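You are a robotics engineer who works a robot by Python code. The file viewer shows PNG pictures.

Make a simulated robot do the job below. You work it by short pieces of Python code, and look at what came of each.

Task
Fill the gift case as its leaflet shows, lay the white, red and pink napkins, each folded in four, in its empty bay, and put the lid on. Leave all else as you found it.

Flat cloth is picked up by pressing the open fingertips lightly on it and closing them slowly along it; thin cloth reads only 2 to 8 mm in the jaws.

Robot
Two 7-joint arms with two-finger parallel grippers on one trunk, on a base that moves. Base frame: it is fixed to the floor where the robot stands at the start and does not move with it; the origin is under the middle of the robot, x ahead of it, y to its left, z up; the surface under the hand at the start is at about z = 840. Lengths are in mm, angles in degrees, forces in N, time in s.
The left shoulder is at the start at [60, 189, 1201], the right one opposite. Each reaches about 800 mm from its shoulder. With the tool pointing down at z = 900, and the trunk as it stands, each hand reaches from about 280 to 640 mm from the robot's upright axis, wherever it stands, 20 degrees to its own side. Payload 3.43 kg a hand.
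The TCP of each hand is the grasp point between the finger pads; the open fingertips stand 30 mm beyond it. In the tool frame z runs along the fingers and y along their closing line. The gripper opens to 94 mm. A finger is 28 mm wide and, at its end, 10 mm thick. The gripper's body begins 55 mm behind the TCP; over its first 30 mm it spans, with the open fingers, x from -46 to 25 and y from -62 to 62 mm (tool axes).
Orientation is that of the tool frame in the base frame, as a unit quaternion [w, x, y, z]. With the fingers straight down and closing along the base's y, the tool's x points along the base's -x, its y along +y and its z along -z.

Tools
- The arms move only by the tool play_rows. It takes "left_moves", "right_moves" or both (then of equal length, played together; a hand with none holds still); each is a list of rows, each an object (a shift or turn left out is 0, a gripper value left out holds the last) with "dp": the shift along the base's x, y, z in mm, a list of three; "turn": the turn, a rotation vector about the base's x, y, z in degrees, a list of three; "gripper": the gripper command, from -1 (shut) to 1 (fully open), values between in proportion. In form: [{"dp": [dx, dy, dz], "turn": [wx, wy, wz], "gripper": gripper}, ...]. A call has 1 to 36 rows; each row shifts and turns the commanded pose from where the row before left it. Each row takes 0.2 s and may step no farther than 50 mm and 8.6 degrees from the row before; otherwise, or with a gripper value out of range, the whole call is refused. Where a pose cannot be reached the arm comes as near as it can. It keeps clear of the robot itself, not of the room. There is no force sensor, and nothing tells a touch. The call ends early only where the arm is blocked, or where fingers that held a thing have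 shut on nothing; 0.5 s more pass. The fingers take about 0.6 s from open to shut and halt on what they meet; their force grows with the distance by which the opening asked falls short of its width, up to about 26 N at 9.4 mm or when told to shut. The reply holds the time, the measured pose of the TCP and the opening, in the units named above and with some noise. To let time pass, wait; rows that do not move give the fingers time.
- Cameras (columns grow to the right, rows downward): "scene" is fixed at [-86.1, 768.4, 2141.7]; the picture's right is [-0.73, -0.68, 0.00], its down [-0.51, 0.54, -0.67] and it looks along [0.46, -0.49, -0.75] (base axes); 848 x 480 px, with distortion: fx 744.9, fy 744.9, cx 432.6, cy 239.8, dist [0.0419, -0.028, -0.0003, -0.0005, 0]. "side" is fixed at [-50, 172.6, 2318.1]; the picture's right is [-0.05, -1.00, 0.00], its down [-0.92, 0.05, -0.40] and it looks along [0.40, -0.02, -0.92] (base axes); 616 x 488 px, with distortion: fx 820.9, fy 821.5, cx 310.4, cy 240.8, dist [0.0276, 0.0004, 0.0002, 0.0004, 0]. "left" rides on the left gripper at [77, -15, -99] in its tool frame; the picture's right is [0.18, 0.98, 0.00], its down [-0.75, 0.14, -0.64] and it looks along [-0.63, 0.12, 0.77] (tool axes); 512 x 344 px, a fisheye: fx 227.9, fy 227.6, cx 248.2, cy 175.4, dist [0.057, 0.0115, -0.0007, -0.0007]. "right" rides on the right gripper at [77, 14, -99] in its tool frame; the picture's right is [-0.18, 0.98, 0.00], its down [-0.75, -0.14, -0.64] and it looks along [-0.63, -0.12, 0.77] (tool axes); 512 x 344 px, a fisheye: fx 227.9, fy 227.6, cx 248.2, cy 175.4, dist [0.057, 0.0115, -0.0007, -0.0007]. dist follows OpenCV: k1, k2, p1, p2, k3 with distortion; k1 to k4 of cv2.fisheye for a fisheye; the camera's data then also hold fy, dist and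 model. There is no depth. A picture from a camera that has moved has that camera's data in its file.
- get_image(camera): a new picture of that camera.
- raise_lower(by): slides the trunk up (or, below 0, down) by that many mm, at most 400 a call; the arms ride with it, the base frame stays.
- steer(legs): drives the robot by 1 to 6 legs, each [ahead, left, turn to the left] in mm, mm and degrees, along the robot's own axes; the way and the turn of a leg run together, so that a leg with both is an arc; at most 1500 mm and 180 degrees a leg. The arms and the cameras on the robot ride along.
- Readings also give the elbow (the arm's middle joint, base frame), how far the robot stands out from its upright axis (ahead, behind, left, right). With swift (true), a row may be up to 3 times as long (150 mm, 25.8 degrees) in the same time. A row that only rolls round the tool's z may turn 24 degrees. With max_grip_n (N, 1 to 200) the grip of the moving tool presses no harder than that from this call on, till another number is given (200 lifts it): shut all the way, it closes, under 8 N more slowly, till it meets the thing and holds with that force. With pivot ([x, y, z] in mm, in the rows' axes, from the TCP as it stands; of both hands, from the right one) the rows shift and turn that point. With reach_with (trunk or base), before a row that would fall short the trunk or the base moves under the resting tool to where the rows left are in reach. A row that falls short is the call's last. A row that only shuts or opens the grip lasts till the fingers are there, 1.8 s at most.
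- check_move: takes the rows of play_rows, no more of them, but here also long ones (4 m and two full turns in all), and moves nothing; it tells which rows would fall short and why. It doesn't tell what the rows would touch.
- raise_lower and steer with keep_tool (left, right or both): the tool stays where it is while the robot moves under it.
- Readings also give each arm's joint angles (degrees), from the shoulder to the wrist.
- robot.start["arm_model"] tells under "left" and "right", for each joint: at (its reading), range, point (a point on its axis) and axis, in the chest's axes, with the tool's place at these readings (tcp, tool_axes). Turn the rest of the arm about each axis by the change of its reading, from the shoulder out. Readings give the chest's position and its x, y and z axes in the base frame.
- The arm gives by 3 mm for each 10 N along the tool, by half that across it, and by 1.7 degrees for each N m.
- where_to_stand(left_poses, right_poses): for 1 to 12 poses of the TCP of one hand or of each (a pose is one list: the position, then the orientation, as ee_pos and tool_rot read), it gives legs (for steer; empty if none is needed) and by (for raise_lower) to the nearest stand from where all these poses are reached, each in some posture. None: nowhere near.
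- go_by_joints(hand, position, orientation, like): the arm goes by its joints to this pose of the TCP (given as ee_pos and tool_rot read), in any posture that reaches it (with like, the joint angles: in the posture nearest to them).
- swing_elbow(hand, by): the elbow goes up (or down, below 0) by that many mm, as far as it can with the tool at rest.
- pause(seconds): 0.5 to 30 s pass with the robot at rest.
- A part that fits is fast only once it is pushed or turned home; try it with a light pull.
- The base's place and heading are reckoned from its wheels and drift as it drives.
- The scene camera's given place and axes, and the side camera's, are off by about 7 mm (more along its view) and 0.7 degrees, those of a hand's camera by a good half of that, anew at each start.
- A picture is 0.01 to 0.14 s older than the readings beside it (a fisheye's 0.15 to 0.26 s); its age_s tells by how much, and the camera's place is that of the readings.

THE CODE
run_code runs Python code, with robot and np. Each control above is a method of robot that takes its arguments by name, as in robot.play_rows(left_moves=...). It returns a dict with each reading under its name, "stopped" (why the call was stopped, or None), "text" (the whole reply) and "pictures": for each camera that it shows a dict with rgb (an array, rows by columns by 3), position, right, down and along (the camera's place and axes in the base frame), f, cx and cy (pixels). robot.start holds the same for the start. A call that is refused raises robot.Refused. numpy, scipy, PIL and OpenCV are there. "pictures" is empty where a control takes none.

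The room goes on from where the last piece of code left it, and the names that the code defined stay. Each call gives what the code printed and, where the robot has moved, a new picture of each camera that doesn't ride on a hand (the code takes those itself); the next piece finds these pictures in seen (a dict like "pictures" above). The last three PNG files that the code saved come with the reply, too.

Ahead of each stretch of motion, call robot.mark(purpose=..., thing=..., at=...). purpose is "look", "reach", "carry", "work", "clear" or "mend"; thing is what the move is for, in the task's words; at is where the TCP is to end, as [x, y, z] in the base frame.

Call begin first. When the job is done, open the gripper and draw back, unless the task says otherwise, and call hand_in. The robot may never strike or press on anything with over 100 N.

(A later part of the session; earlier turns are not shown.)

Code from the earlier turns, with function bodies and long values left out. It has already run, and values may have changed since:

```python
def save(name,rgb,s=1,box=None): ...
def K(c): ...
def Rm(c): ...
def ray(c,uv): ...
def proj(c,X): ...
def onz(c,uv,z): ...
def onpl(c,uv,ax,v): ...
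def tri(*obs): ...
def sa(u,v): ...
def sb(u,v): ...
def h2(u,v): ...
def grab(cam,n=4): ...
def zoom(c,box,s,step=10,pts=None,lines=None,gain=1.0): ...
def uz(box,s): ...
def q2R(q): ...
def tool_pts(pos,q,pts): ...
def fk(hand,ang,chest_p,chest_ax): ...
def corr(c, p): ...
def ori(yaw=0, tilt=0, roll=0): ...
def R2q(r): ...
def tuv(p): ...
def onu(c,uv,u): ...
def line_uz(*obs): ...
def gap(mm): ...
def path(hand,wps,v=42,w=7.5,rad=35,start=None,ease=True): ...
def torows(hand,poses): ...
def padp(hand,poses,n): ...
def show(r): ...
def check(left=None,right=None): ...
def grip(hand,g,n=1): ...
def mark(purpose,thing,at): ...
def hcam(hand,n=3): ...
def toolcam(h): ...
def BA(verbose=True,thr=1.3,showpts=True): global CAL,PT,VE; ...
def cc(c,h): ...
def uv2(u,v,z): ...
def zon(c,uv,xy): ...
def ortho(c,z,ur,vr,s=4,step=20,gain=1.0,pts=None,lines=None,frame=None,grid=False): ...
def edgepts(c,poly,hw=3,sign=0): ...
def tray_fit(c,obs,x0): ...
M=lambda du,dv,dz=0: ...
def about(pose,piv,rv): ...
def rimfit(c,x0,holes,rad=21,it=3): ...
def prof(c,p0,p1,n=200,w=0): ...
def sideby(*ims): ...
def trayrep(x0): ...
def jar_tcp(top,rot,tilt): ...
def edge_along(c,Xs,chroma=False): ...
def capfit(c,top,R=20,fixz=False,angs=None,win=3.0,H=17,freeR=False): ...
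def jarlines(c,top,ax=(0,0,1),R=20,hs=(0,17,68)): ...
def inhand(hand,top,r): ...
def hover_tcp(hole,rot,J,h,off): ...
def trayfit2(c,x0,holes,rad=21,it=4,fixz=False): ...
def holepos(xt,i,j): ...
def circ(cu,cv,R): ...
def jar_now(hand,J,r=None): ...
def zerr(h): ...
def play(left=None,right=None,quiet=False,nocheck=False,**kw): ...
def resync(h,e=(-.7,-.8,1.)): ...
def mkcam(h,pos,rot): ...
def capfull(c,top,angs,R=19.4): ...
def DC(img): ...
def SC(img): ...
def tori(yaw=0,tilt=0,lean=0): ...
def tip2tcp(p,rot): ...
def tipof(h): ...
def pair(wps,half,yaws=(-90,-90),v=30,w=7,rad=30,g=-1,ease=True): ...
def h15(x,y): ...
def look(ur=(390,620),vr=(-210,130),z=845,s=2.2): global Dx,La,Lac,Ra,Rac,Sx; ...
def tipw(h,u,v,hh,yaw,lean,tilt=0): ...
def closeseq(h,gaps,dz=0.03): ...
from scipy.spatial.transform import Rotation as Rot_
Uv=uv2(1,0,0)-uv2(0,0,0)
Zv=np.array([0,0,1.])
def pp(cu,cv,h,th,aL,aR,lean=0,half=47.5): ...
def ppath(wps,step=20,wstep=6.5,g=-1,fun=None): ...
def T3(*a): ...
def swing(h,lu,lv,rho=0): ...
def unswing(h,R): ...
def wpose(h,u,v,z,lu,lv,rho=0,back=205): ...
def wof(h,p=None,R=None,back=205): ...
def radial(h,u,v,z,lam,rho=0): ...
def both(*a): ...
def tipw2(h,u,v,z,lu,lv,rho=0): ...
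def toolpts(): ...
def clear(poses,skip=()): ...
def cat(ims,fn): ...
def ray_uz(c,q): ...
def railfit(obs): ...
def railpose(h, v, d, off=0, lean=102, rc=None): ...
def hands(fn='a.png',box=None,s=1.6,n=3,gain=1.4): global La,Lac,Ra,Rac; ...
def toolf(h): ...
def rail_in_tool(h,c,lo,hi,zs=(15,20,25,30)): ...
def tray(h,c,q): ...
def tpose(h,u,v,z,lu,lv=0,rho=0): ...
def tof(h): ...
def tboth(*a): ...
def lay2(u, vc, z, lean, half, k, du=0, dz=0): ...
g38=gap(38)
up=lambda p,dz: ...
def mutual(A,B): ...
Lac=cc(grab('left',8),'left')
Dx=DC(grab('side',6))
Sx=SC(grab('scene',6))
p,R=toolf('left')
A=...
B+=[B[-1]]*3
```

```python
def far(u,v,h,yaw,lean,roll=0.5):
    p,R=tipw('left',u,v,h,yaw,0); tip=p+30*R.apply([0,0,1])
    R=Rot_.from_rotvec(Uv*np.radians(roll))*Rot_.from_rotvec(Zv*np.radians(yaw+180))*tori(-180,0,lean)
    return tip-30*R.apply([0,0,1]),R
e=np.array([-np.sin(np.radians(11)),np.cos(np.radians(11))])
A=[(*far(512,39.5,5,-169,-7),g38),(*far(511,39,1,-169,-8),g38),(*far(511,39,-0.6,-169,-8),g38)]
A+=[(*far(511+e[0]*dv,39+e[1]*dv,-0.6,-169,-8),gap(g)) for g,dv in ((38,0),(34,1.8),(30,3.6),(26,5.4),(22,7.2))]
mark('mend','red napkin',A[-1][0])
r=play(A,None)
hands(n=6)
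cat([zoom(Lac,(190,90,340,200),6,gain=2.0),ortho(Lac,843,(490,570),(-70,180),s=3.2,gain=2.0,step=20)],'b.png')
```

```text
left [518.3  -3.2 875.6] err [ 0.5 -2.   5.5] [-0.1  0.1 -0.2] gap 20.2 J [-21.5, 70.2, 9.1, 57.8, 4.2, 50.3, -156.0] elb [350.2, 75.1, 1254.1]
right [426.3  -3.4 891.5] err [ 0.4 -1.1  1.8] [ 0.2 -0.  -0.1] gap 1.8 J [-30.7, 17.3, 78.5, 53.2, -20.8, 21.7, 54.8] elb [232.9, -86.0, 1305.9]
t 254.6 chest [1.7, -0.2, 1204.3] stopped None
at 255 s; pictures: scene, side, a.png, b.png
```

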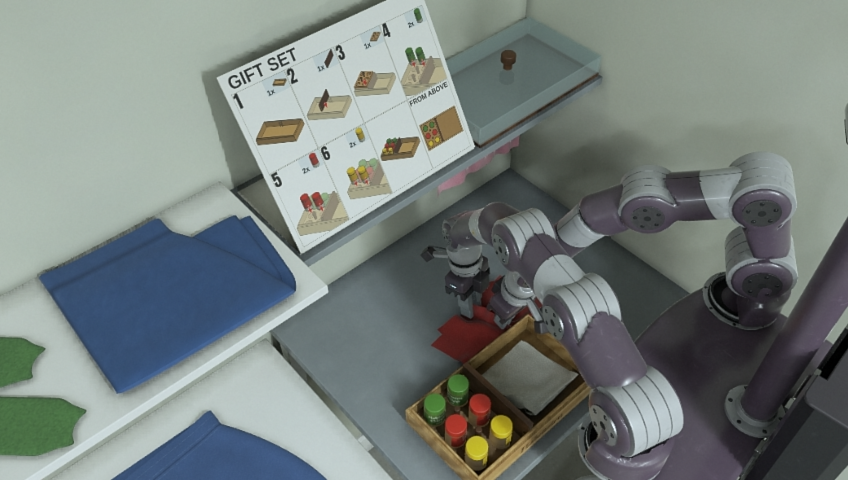

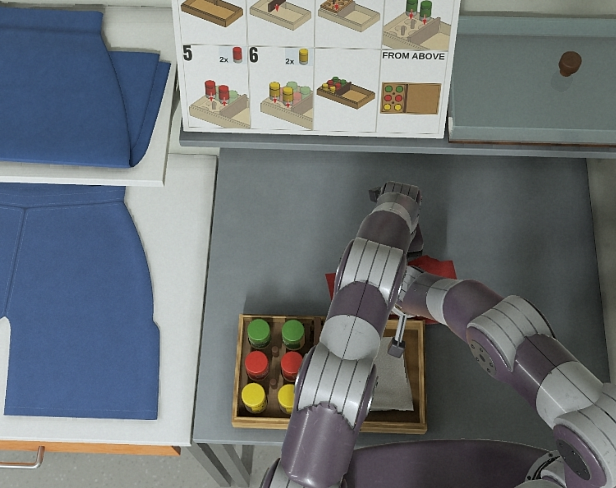

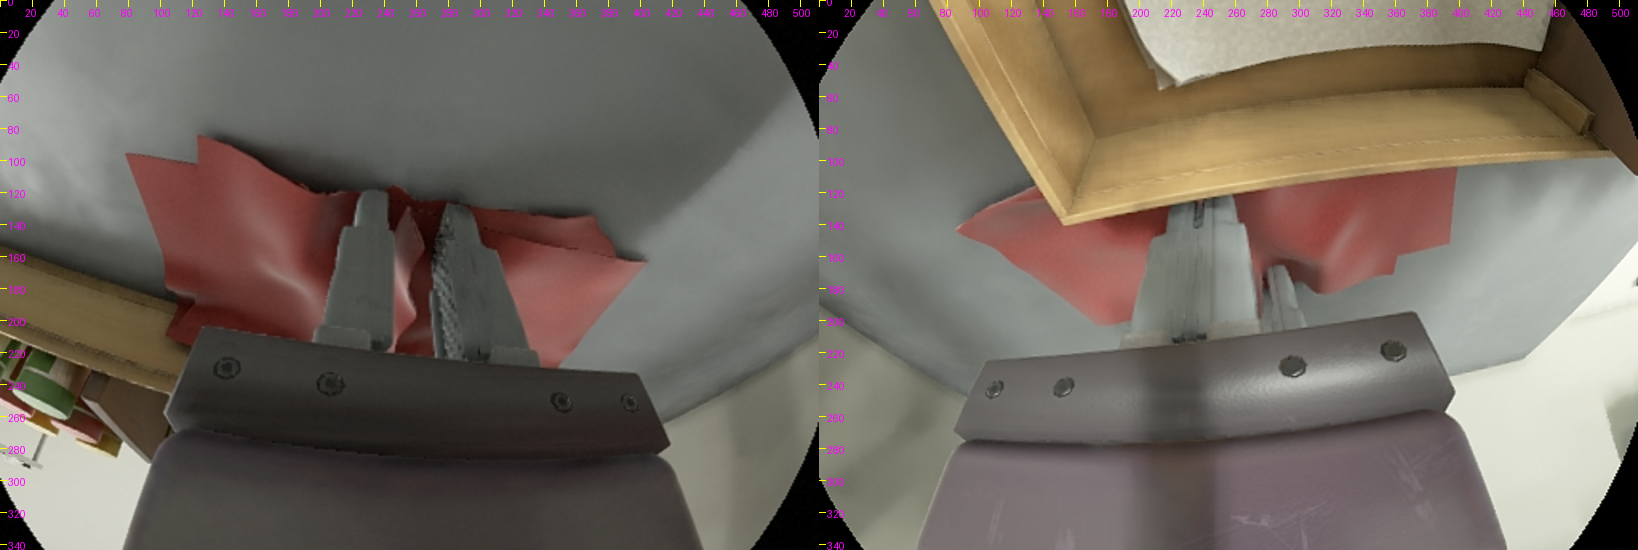

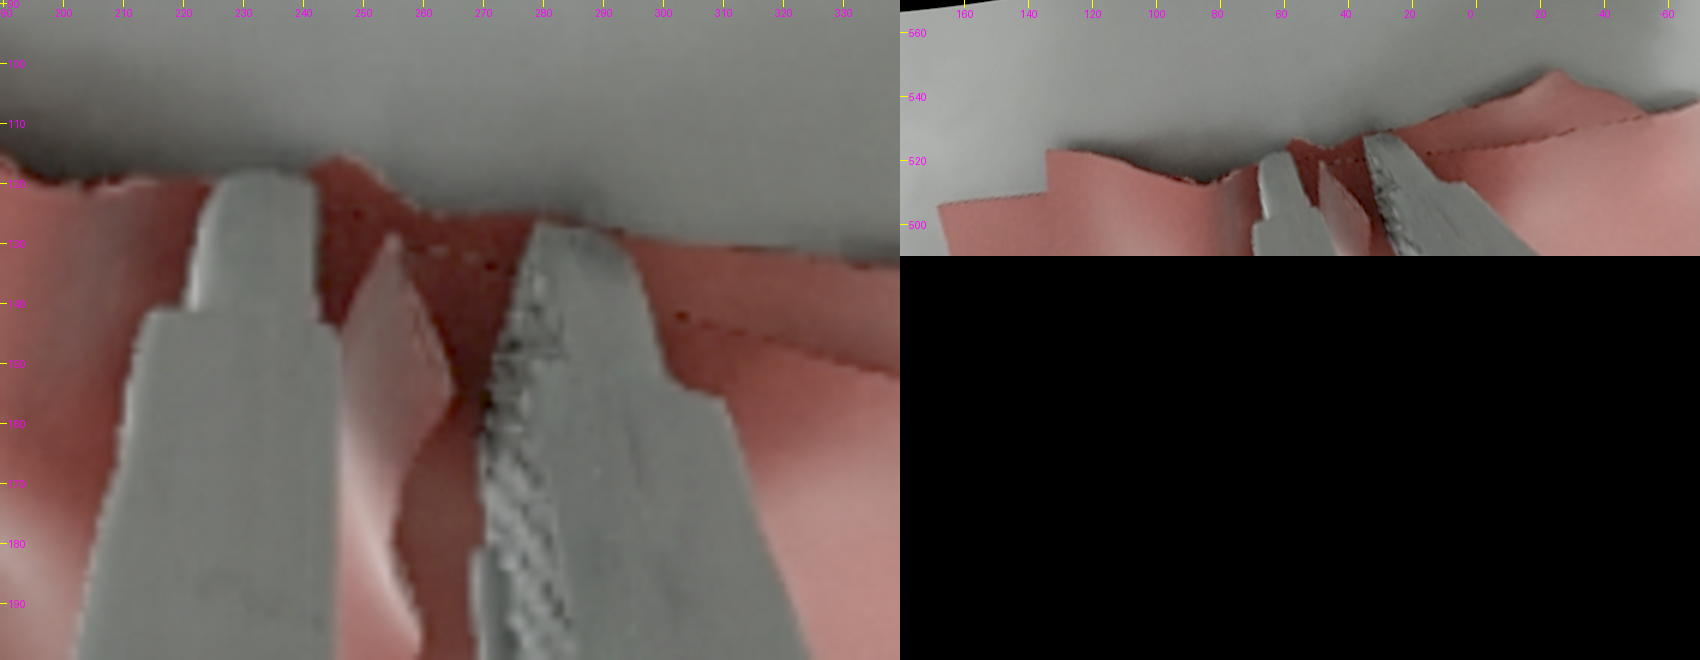

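```python
A=[(*far(511+e[0]*dv,39+e[1]*dv,-0.6,-169,-8),gap(g) if g else -1) for g,dv in ((17,9.2),(13,11.2),(None,13.4),(None,15.4))]
mark('mend','red napkin',A[-1][0])
r=play(A,None)
hands(n=6)
cat([zoom(Lac,(190,90,340,200),6,gain=2.0),ortho(Lac,843,(490,570),(-70,180),s=3.2,gain=2.0,step=20)],'b.png')
```

```text
left [517.3   4.7 875.4] err [ 0.3 -2.2  5.3] [ 0.2  0.4 -0.3] gap 2.2 J [-20.7, 69.3, 9.7, 58.8, 3.9, 49.7, -156.5] elb [351.0, 79.0, 1257.0]
right [426.5  -3.3 891.5] err [ 0.6 -1.   1.8] [ 0.2 -0.  -0.1] gap 1.8 J [-30.7, 17.2, 78.5, 53.2, -20.8, 21.7, 54.8] elb [232.9, -86.0, 1305.9]
t 255.7 chest [1.9, -0.2, 1204.4] stopped None
at 256 s; pictures: scene, side, a.png, b.png
```

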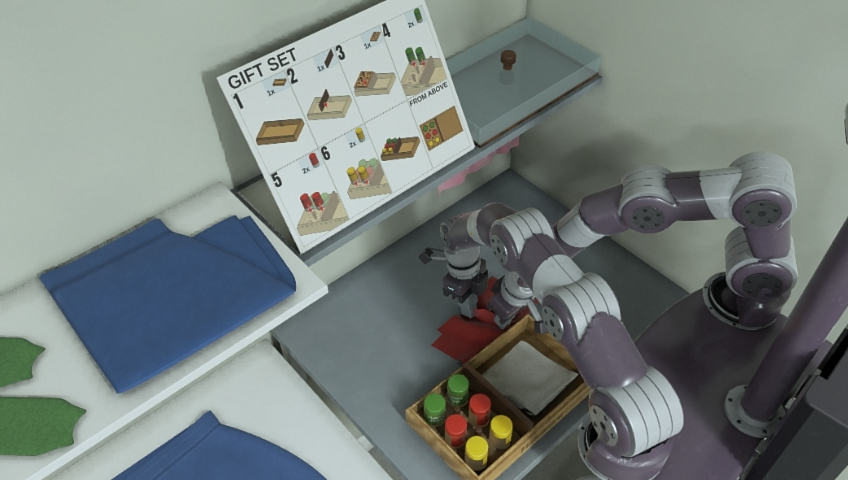

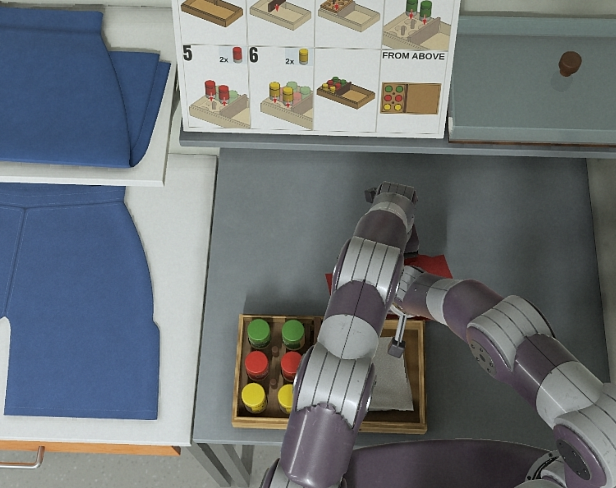

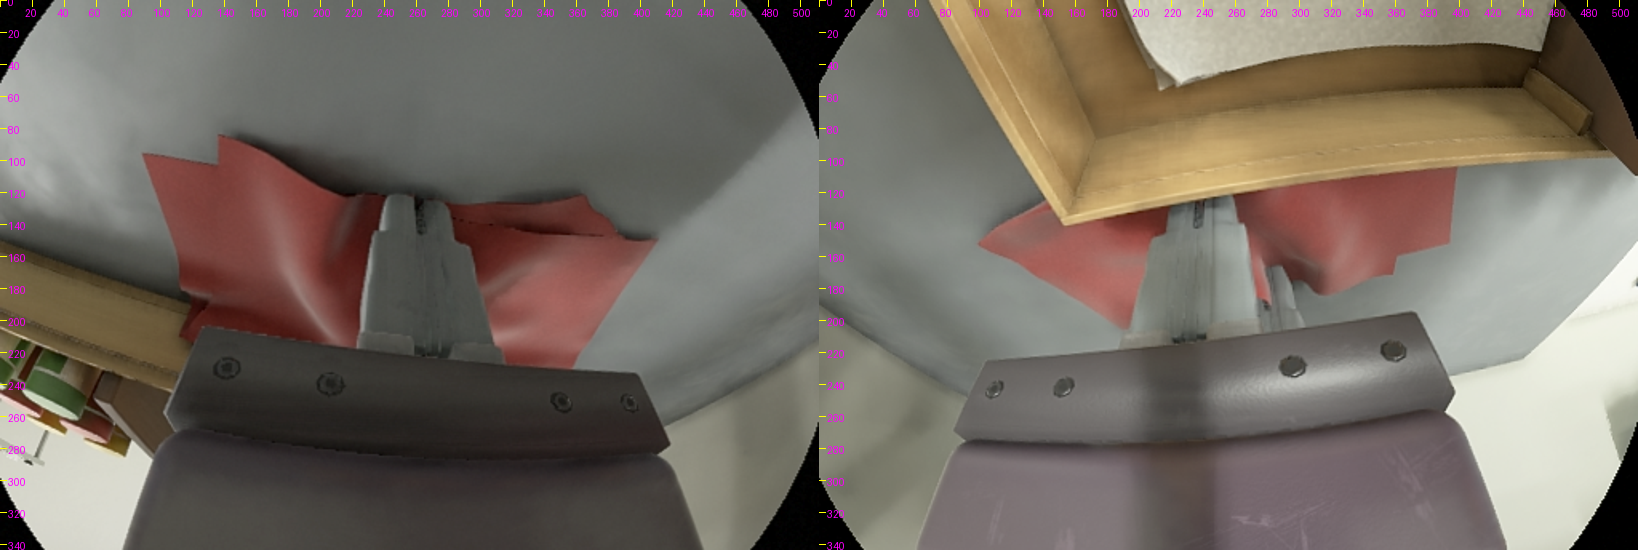

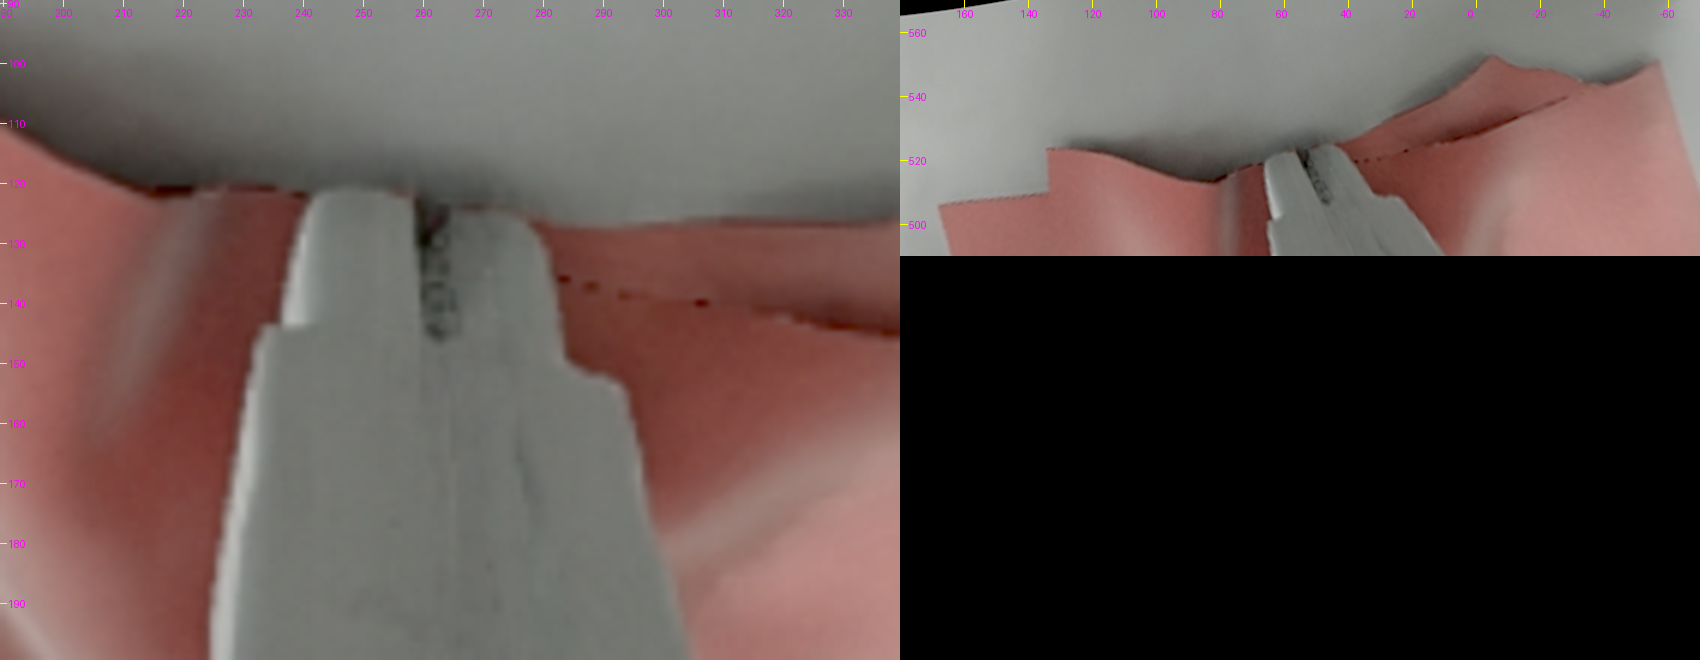

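```python
A=path('left',[(*far(511,52,10,-171,-6),-1),(*far(518,44,32,-175,-2,0),-1)],v=9)
B=path('right',[(*tipw('right',434,34,34,0,14),-1)],v=4)
print(len(A),len(B),mutual(A,B))
mark('work','red napkin',A[-1][0])
r=play(A,B)
hands(n=6)
Sx=SC(grab('scene',4))
cat([zoom(Lac,(150,70,380,220),4,gain=2.0),zoom(Sx,(415,260,555,380),5.5,gain=1.8)],'b.png')
```

```text
5 5 [18, 20, 18, 16, 16]
left [522.3  -5.5 905.6] err [-0.6 -1.3  2.6] [ 0.3  0.3 -0.2] gap 2.2 J [-22.7, 61.8, 11.9, 64.8, 0.8, 43.7, -158.4] elb [339.1, 72.0, 1291.0]
right [427.7  -2.  903.6] err [ 0.3 -0.5  2. ] [-0.2 -0.  -0. ] gap 1.9 J [-31.3, 14.6, 79.1, 54.0, -22.5, 22.6, 56.6] elb [228.0, -87.0, 1314.1]
t 257.1 chest [2.2, -0.1, 1204.3] stopped None
at 257 s; pictures: scene, side, a.png, b.png
```

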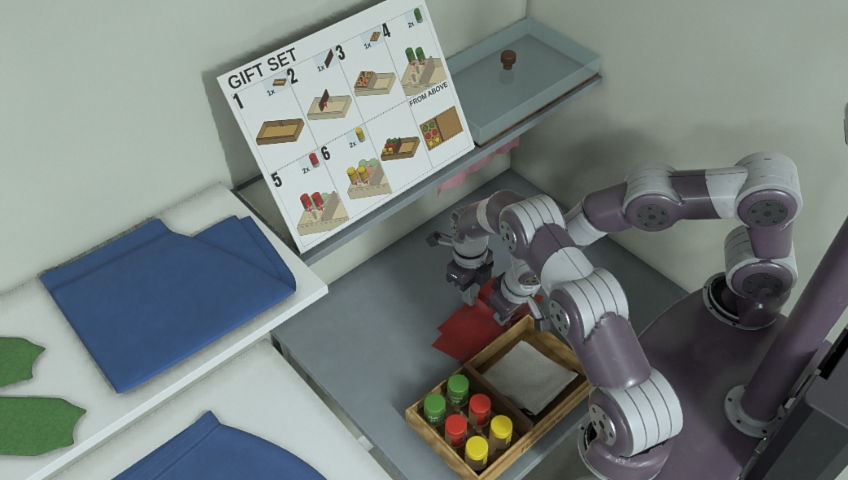

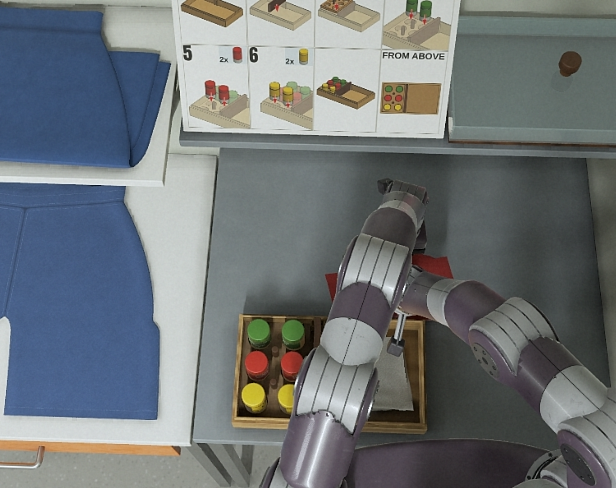

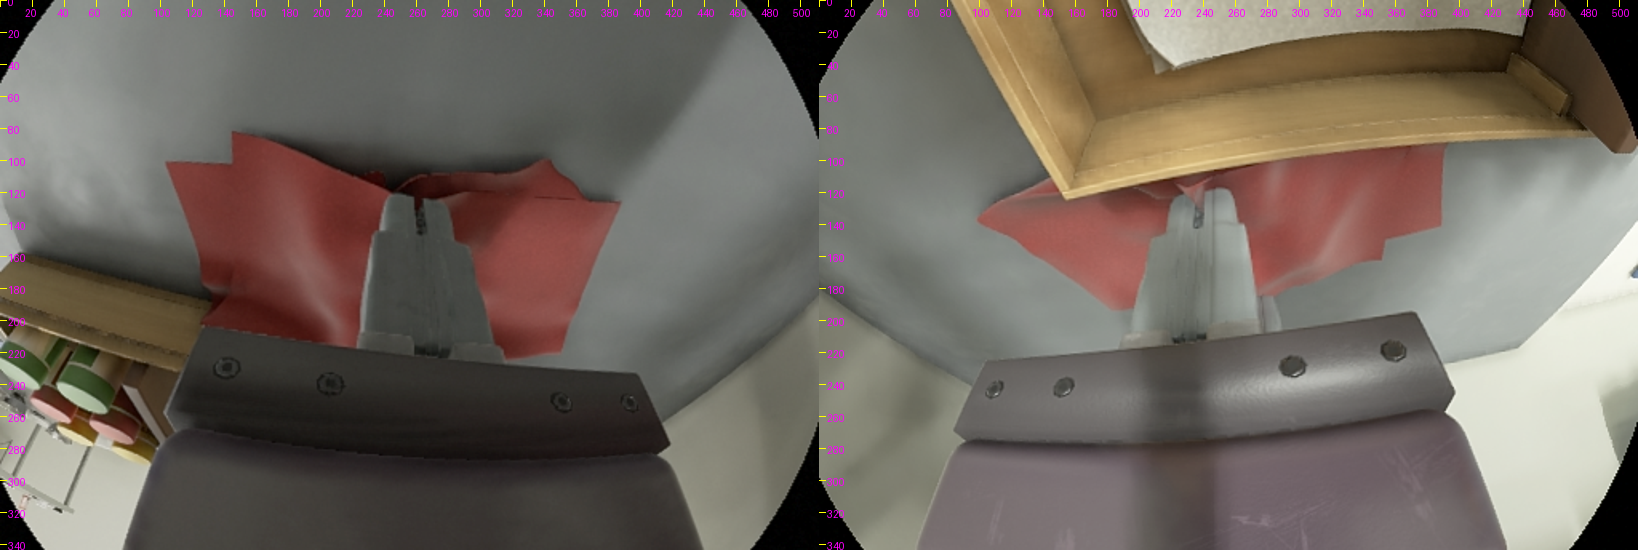

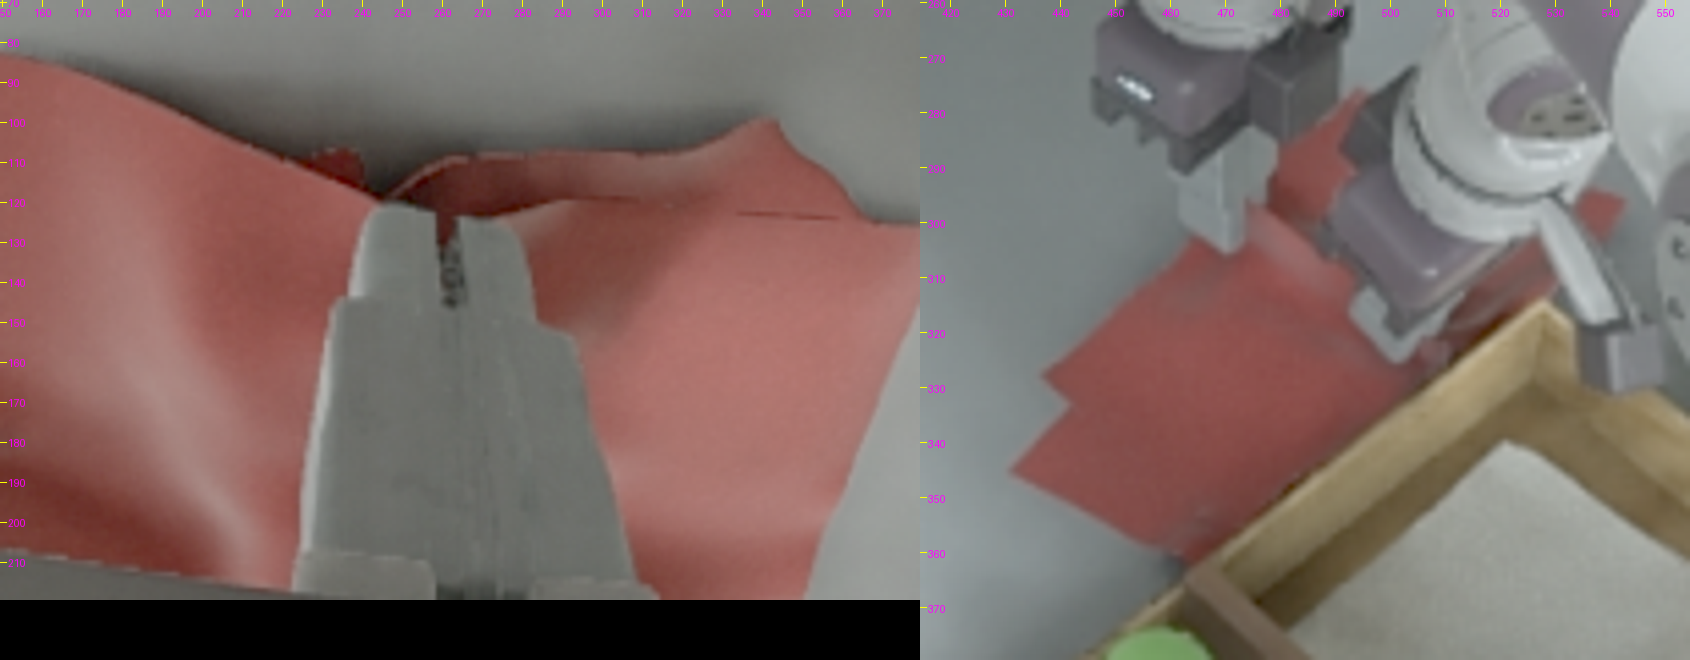

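```python
Lac=cc(grab('left',8),'left')
ortho(Lac,843,(485,565),(-70,180),s=6.5,gain=2.2,step=10).save('a.png')
zoom(Lac,(215,95,295,150),14,gain=2.6).save('b.png')
p,R=toolf('left'); print(tuv(Lac['position']) if isinstance(Lac,dict) and 'position' in Lac else Lac.keys())
```

```text
[597.5  68.8 998.7]
at 257 s; pictures: a.png, b.png
```

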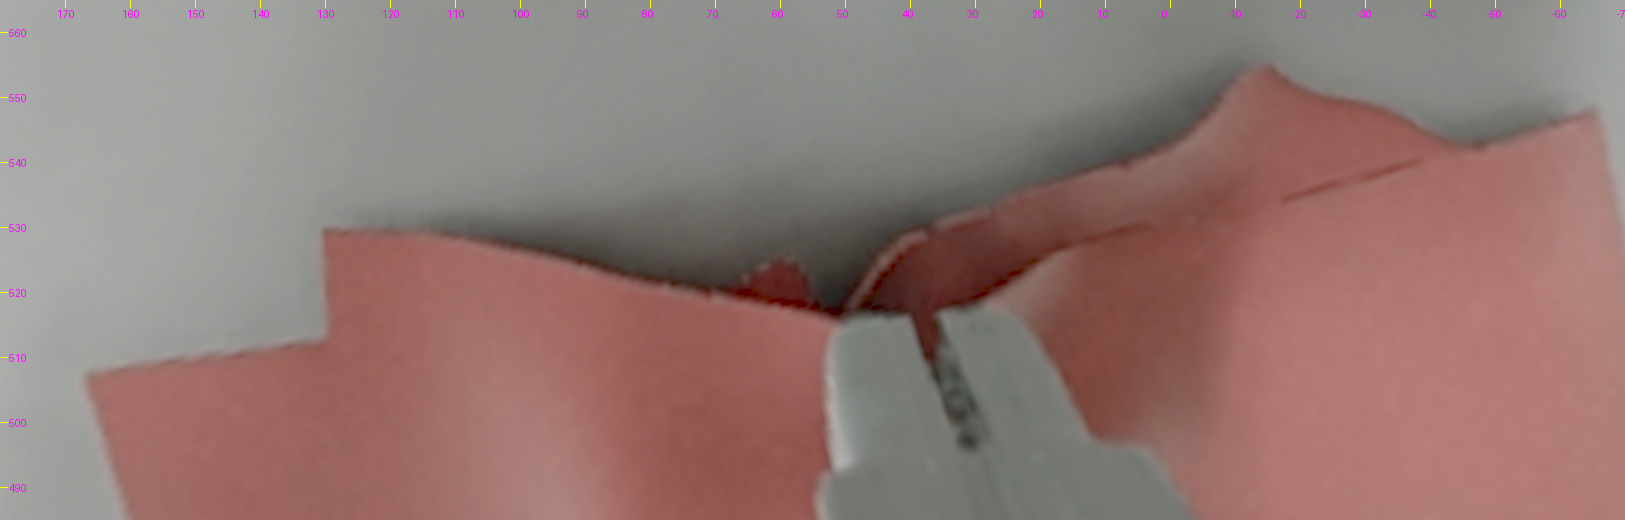

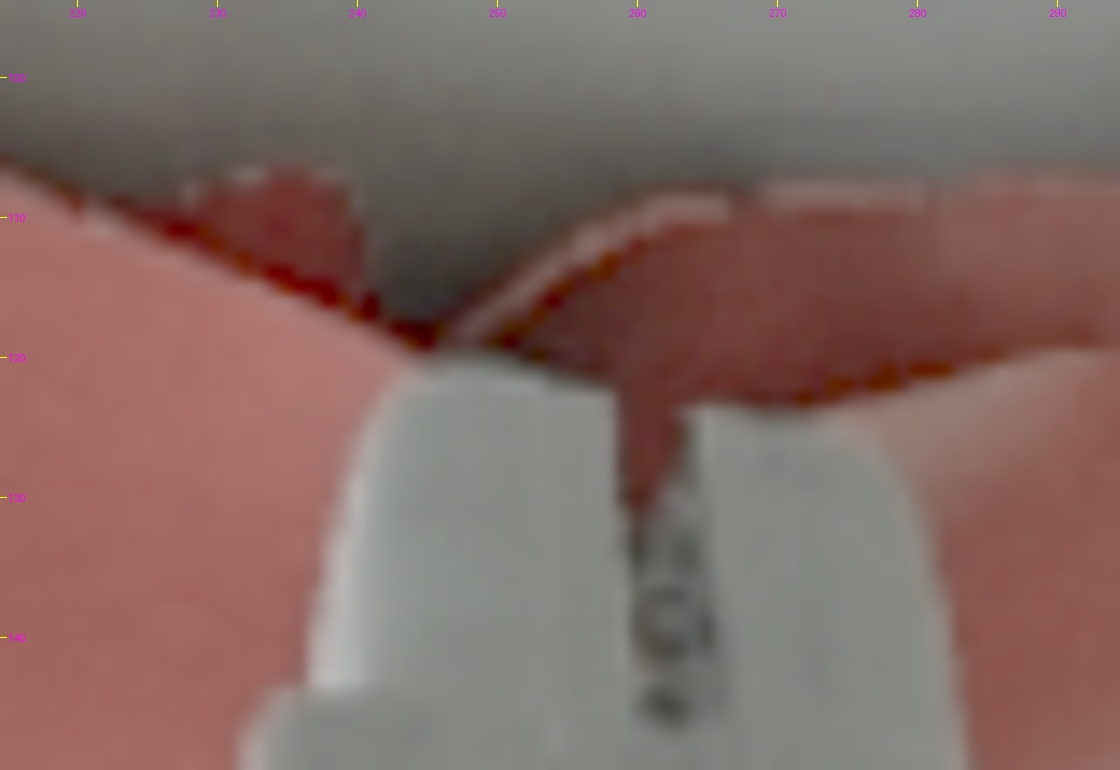

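```python
g32=gap(32)
A=[(*far(517,49,29,-172,-1,0),-1),(*far(516,52,25,-170,0,0),-1),(*far(516,52,25,-170,0,0),g32),(*far(511,51,20,-170,0,0),g32),(*far(508,50.5,11,-170,-1,0),g32),(*far(507,50.5,2.5,-170,-1,0),g32)]
B=[(*tipw('right',433,34,32,0,16),-1),(*tipw('right',432,34,30,0,18),-1)]+[(*tipw('right',432,34,30,0,18),-1)]*4
print(clear(B)['case'],mutual(A,B),check(A,B))
mark('mend','red napkin',A[-1][0])
r=play(A,B)
hands(n=6)
cat([zoom(Lac,(190,90,340,200),6,gain=2.2),ortho(Lac,843,(490,570),(-70,180),s=3.2,gain=2.0,step=20)],'b.png')
```

```text
(1, 1) [17, 19, 19, 16, 9, 9] every row is in reach
left [511.4   2.4 876.1] err [-0.6 -0.9  2.6] [ 0.1  0.2 -0.3] gap 32.2 J [-22.4, 62.2, 14.8, 67.0, 0.4, 37.0, -153.5] elb [340.0, 72.9, 1281.0]
right [424.2  -1.2 899.2] err [ 0.8 -0.1  2.2] [ 0.2  0.1 -0. ] gap 1.8 J [-32.9, 11.0, 86.1, 51.0, -32.8, 20.5, 67.9] elb [213.8, -88.9, 1306.9]
t 258.9 chest [2.4, -0.1, 1204.4] stopped None
at 259 s; pictures: scene, side, a.png, b.png
```

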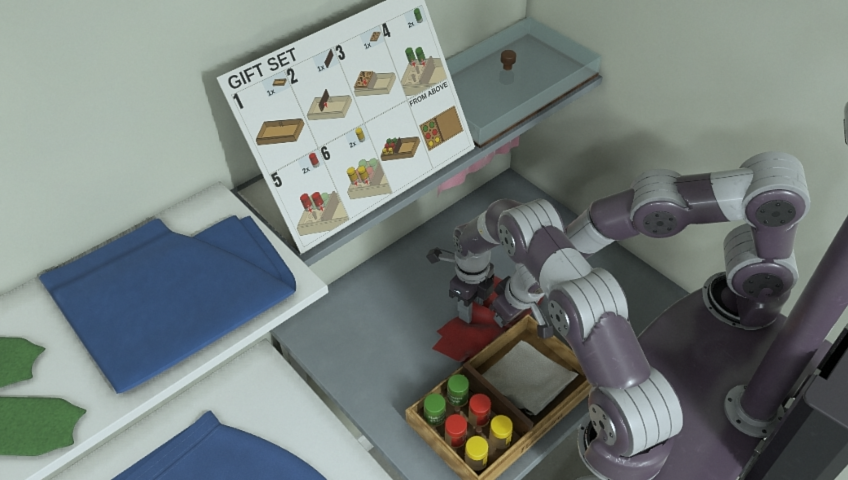

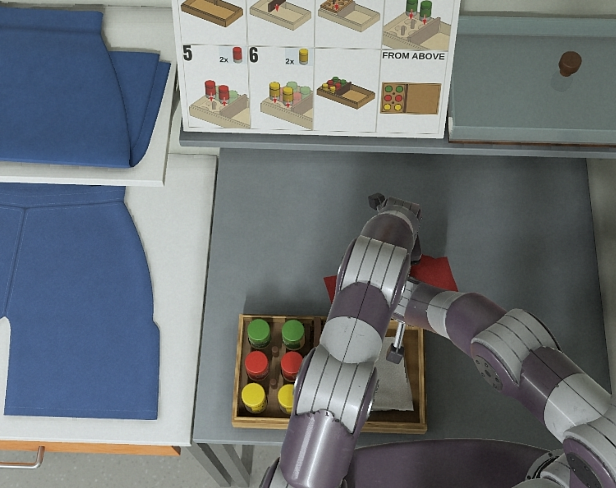

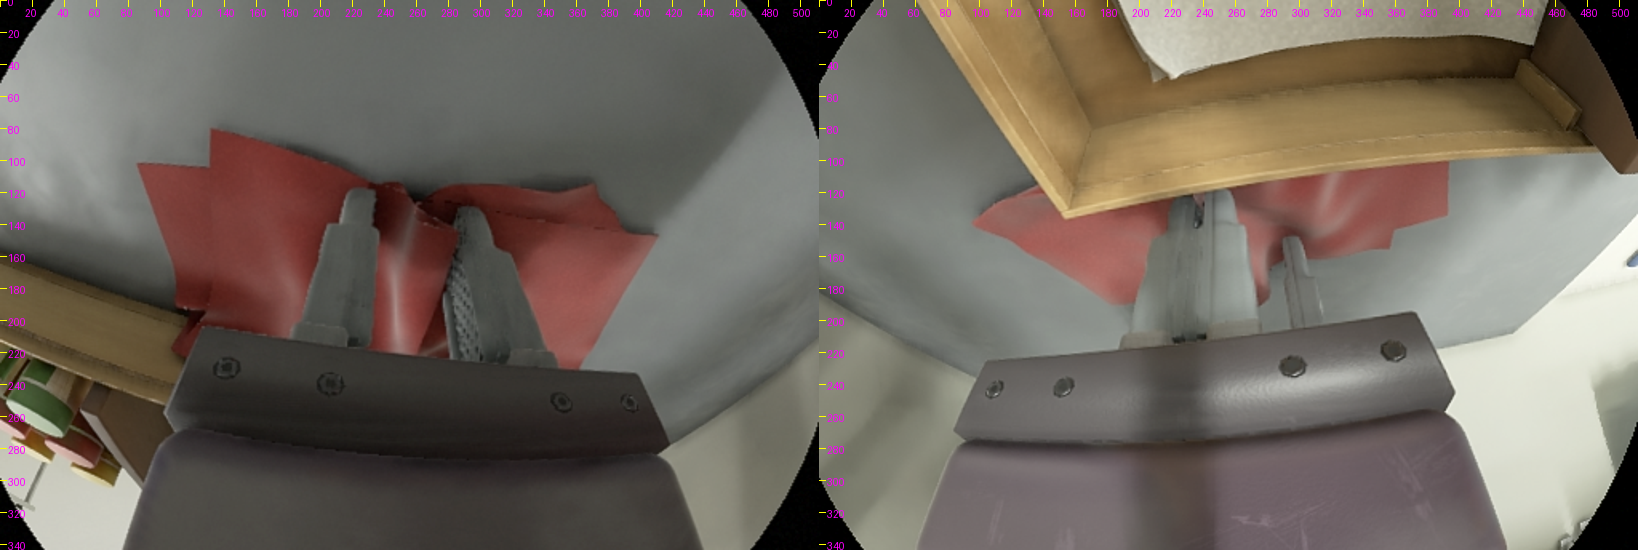

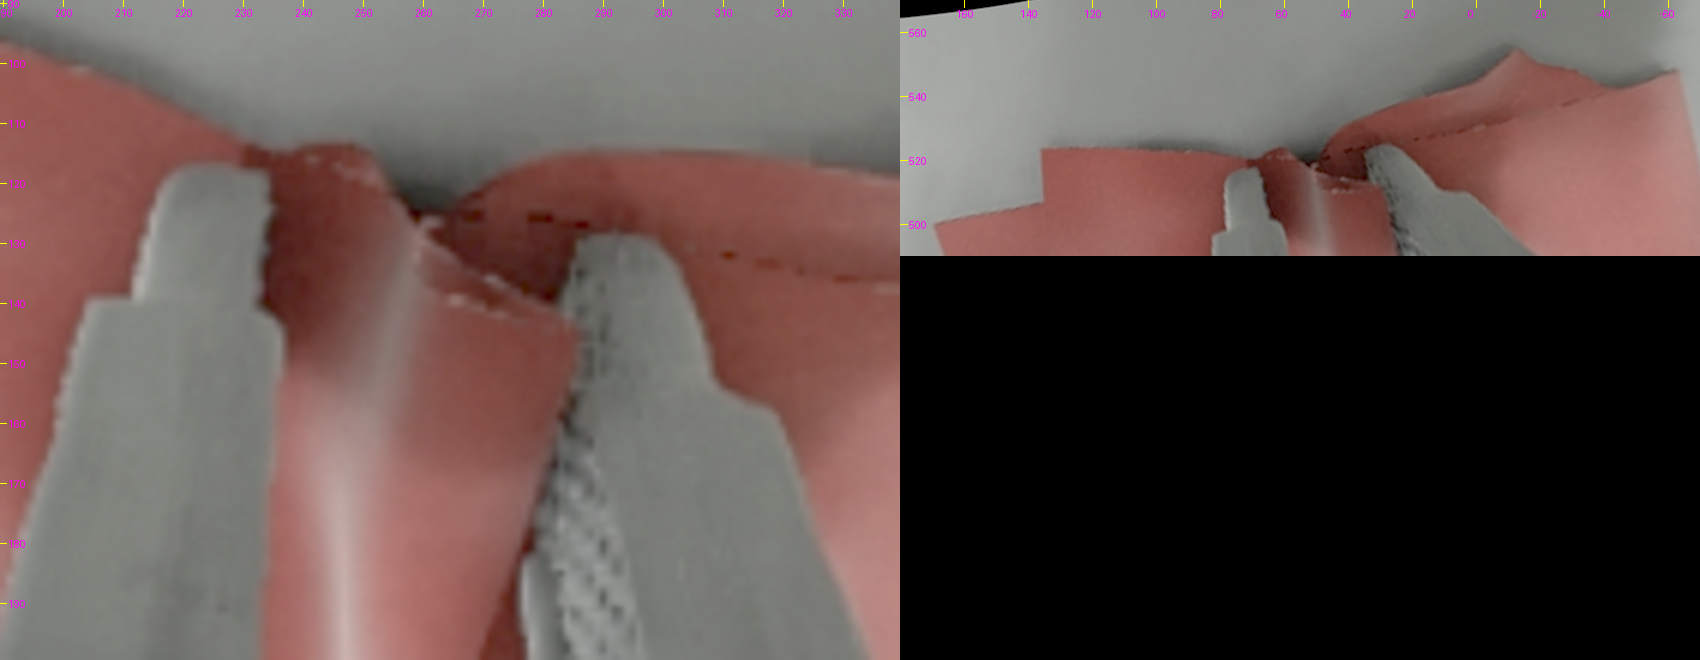

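```python
p,R=far(507,50.5,1.2,-170,-1,0)
A=[(p,R,gap(g) if g else -1) for g in (28,23,18,13,None)]
mark('mend','red napkin',A[-1][0])
r=play(A,None)
hands(n=6)
cat([zoom(Lac,(190,90,340,200),6,gain=2.2),ortho(Lac,843,(490,570),(-70,180),s=3.2,gain=2.0,step=20)],'b.png')
```

```text
left [511.4   2.9 875.2] err [-0.6 -0.4  3. ] [ 0.1  0.3 -0.2] gap 10.1 J [-22.3, 62.5, 14.7, 66.7, 0.6, 37.3, -153.7] elb [341.0, 74.1, 1279.9]
right [424.3  -1.2 899.1] err [ 0.9 -0.1  2.1] [ 0.2  0.1 -0. ] gap 1.8 J [-32.8, 11.0, 86.1, 50.9, -32.8, 20.5, 67.8] elb [213.9, -88.9, 1305.9]
t 270.5 chest [2.3, -0.1, 1204.4] stopped None
at 271 s; pictures: scene, side, a.png, b.png
```

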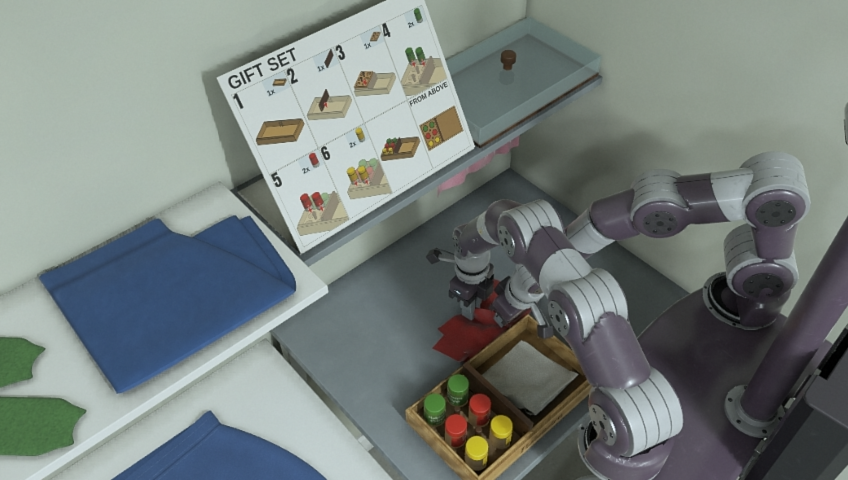

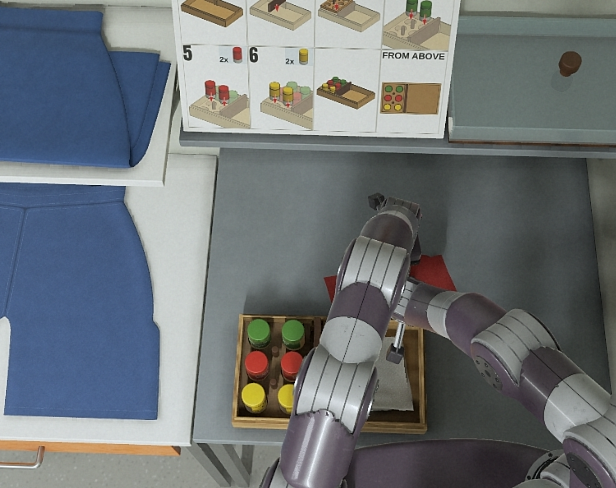

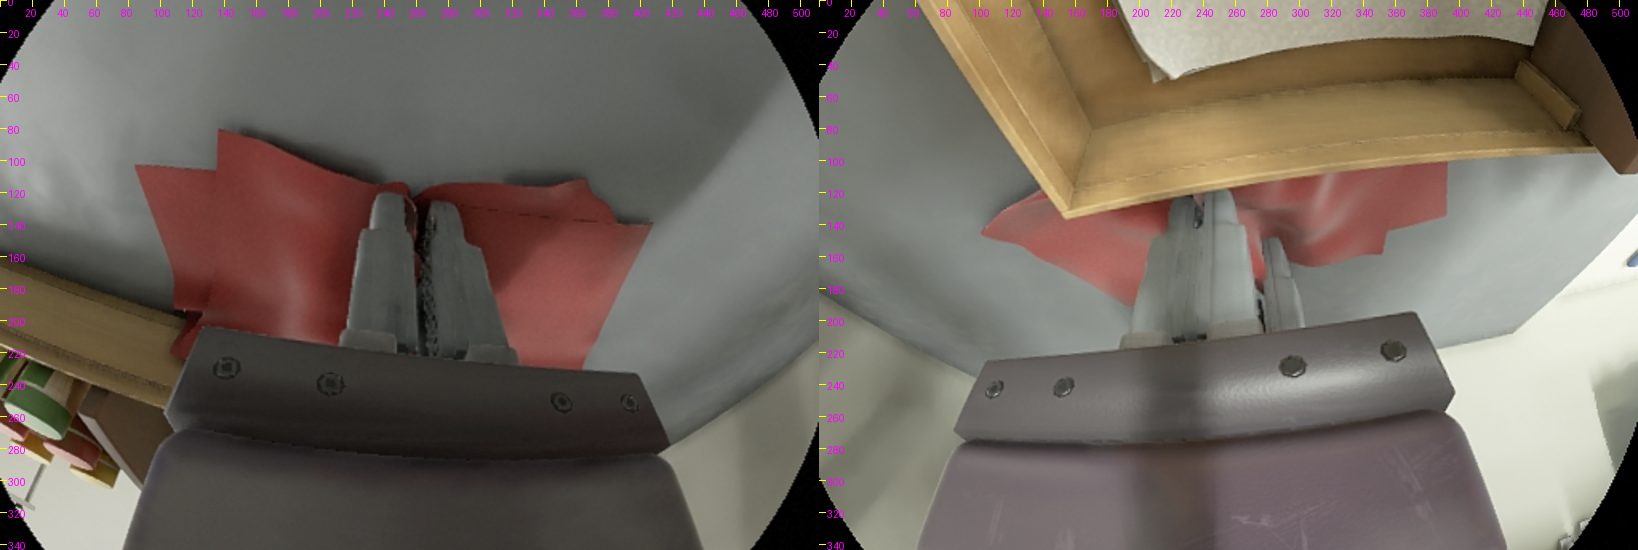

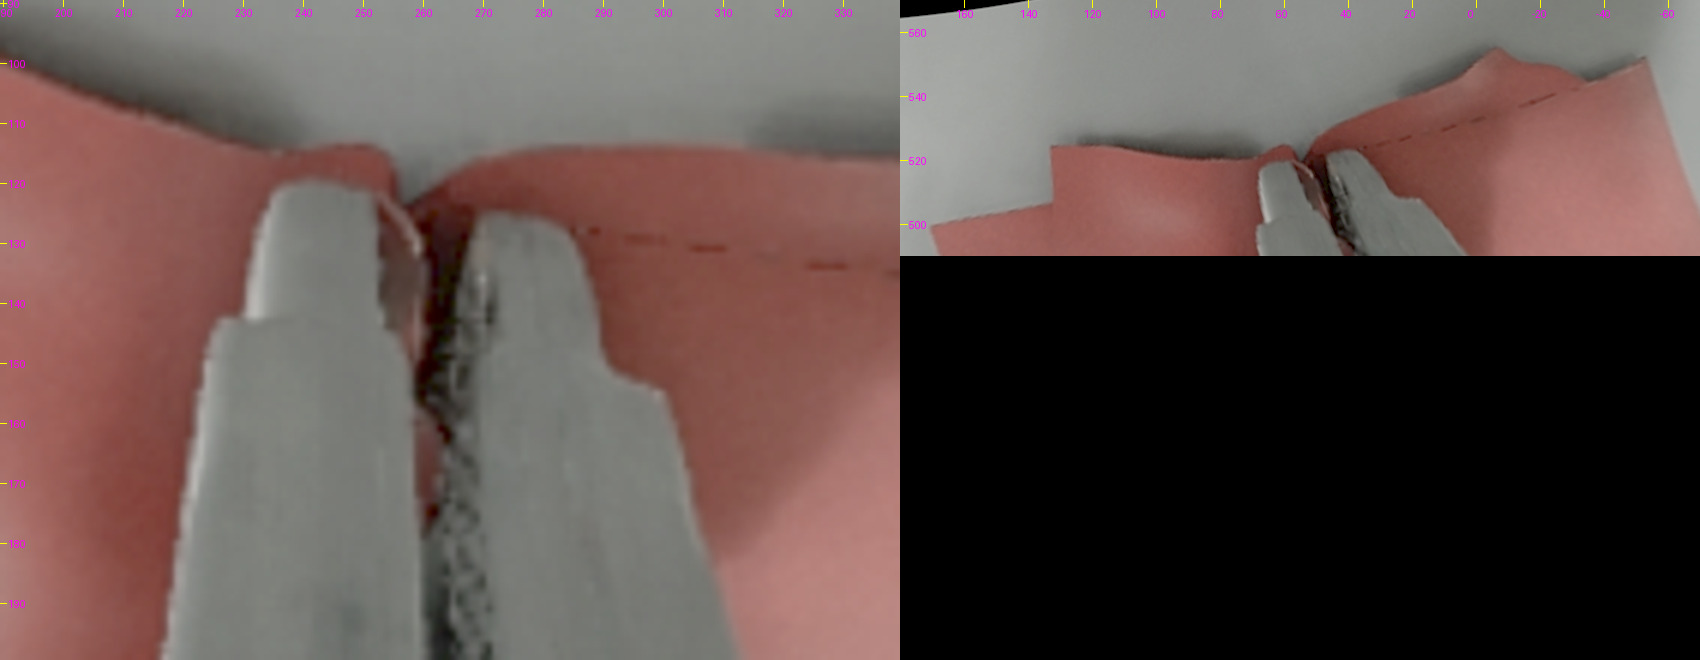

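```python
A=path('left',[(*far(509,49,14,-171,-1,0),-1),(*far(514,46,38,-173,0,0),-1)],v=10)
B=path('right',[(*tipw('right',434,34,44,0,18),-1)],v=4)
print(len(A),len(B),mutual(A,B))
mark('work','red napkin',A[-1][0])
r=play(A,B)
hands(n=6)
Sx=SC(grab('scene',4))
cat([zoom(Lac,(150,70,380,220),4,gain=2.0),zoom(Sx,(415,260,555,380),5.5,gain=1.8)],'b.png')
```

```text
5 5 [9, 10, 14, 18, 18]
left [516.9  -2.5 911.1] err [-1.1 -0.6  2.1] [0.5 0.5 0. ] gap 10.2 J [-22.9, 58.2, 13.9, 68.4, -0.6, 39.9, -154.9] elb [333.0, 73.0, 1304.2]
right [426.5  -1.4 912.6] err [ 1.1 -0.1  1.6] [ 0.1 -0.1  0.1] gap 1.8 J [-32.7, 8.9, 85.0, 53.0, -31.5, 21.4, 66.2] elb [211.9, -90.9, 1315.9]
t 272.0 chest [2.2, -0.1, 1204.4] stopped None
at 272 s; pictures: scene, side, a.png, b.png
```

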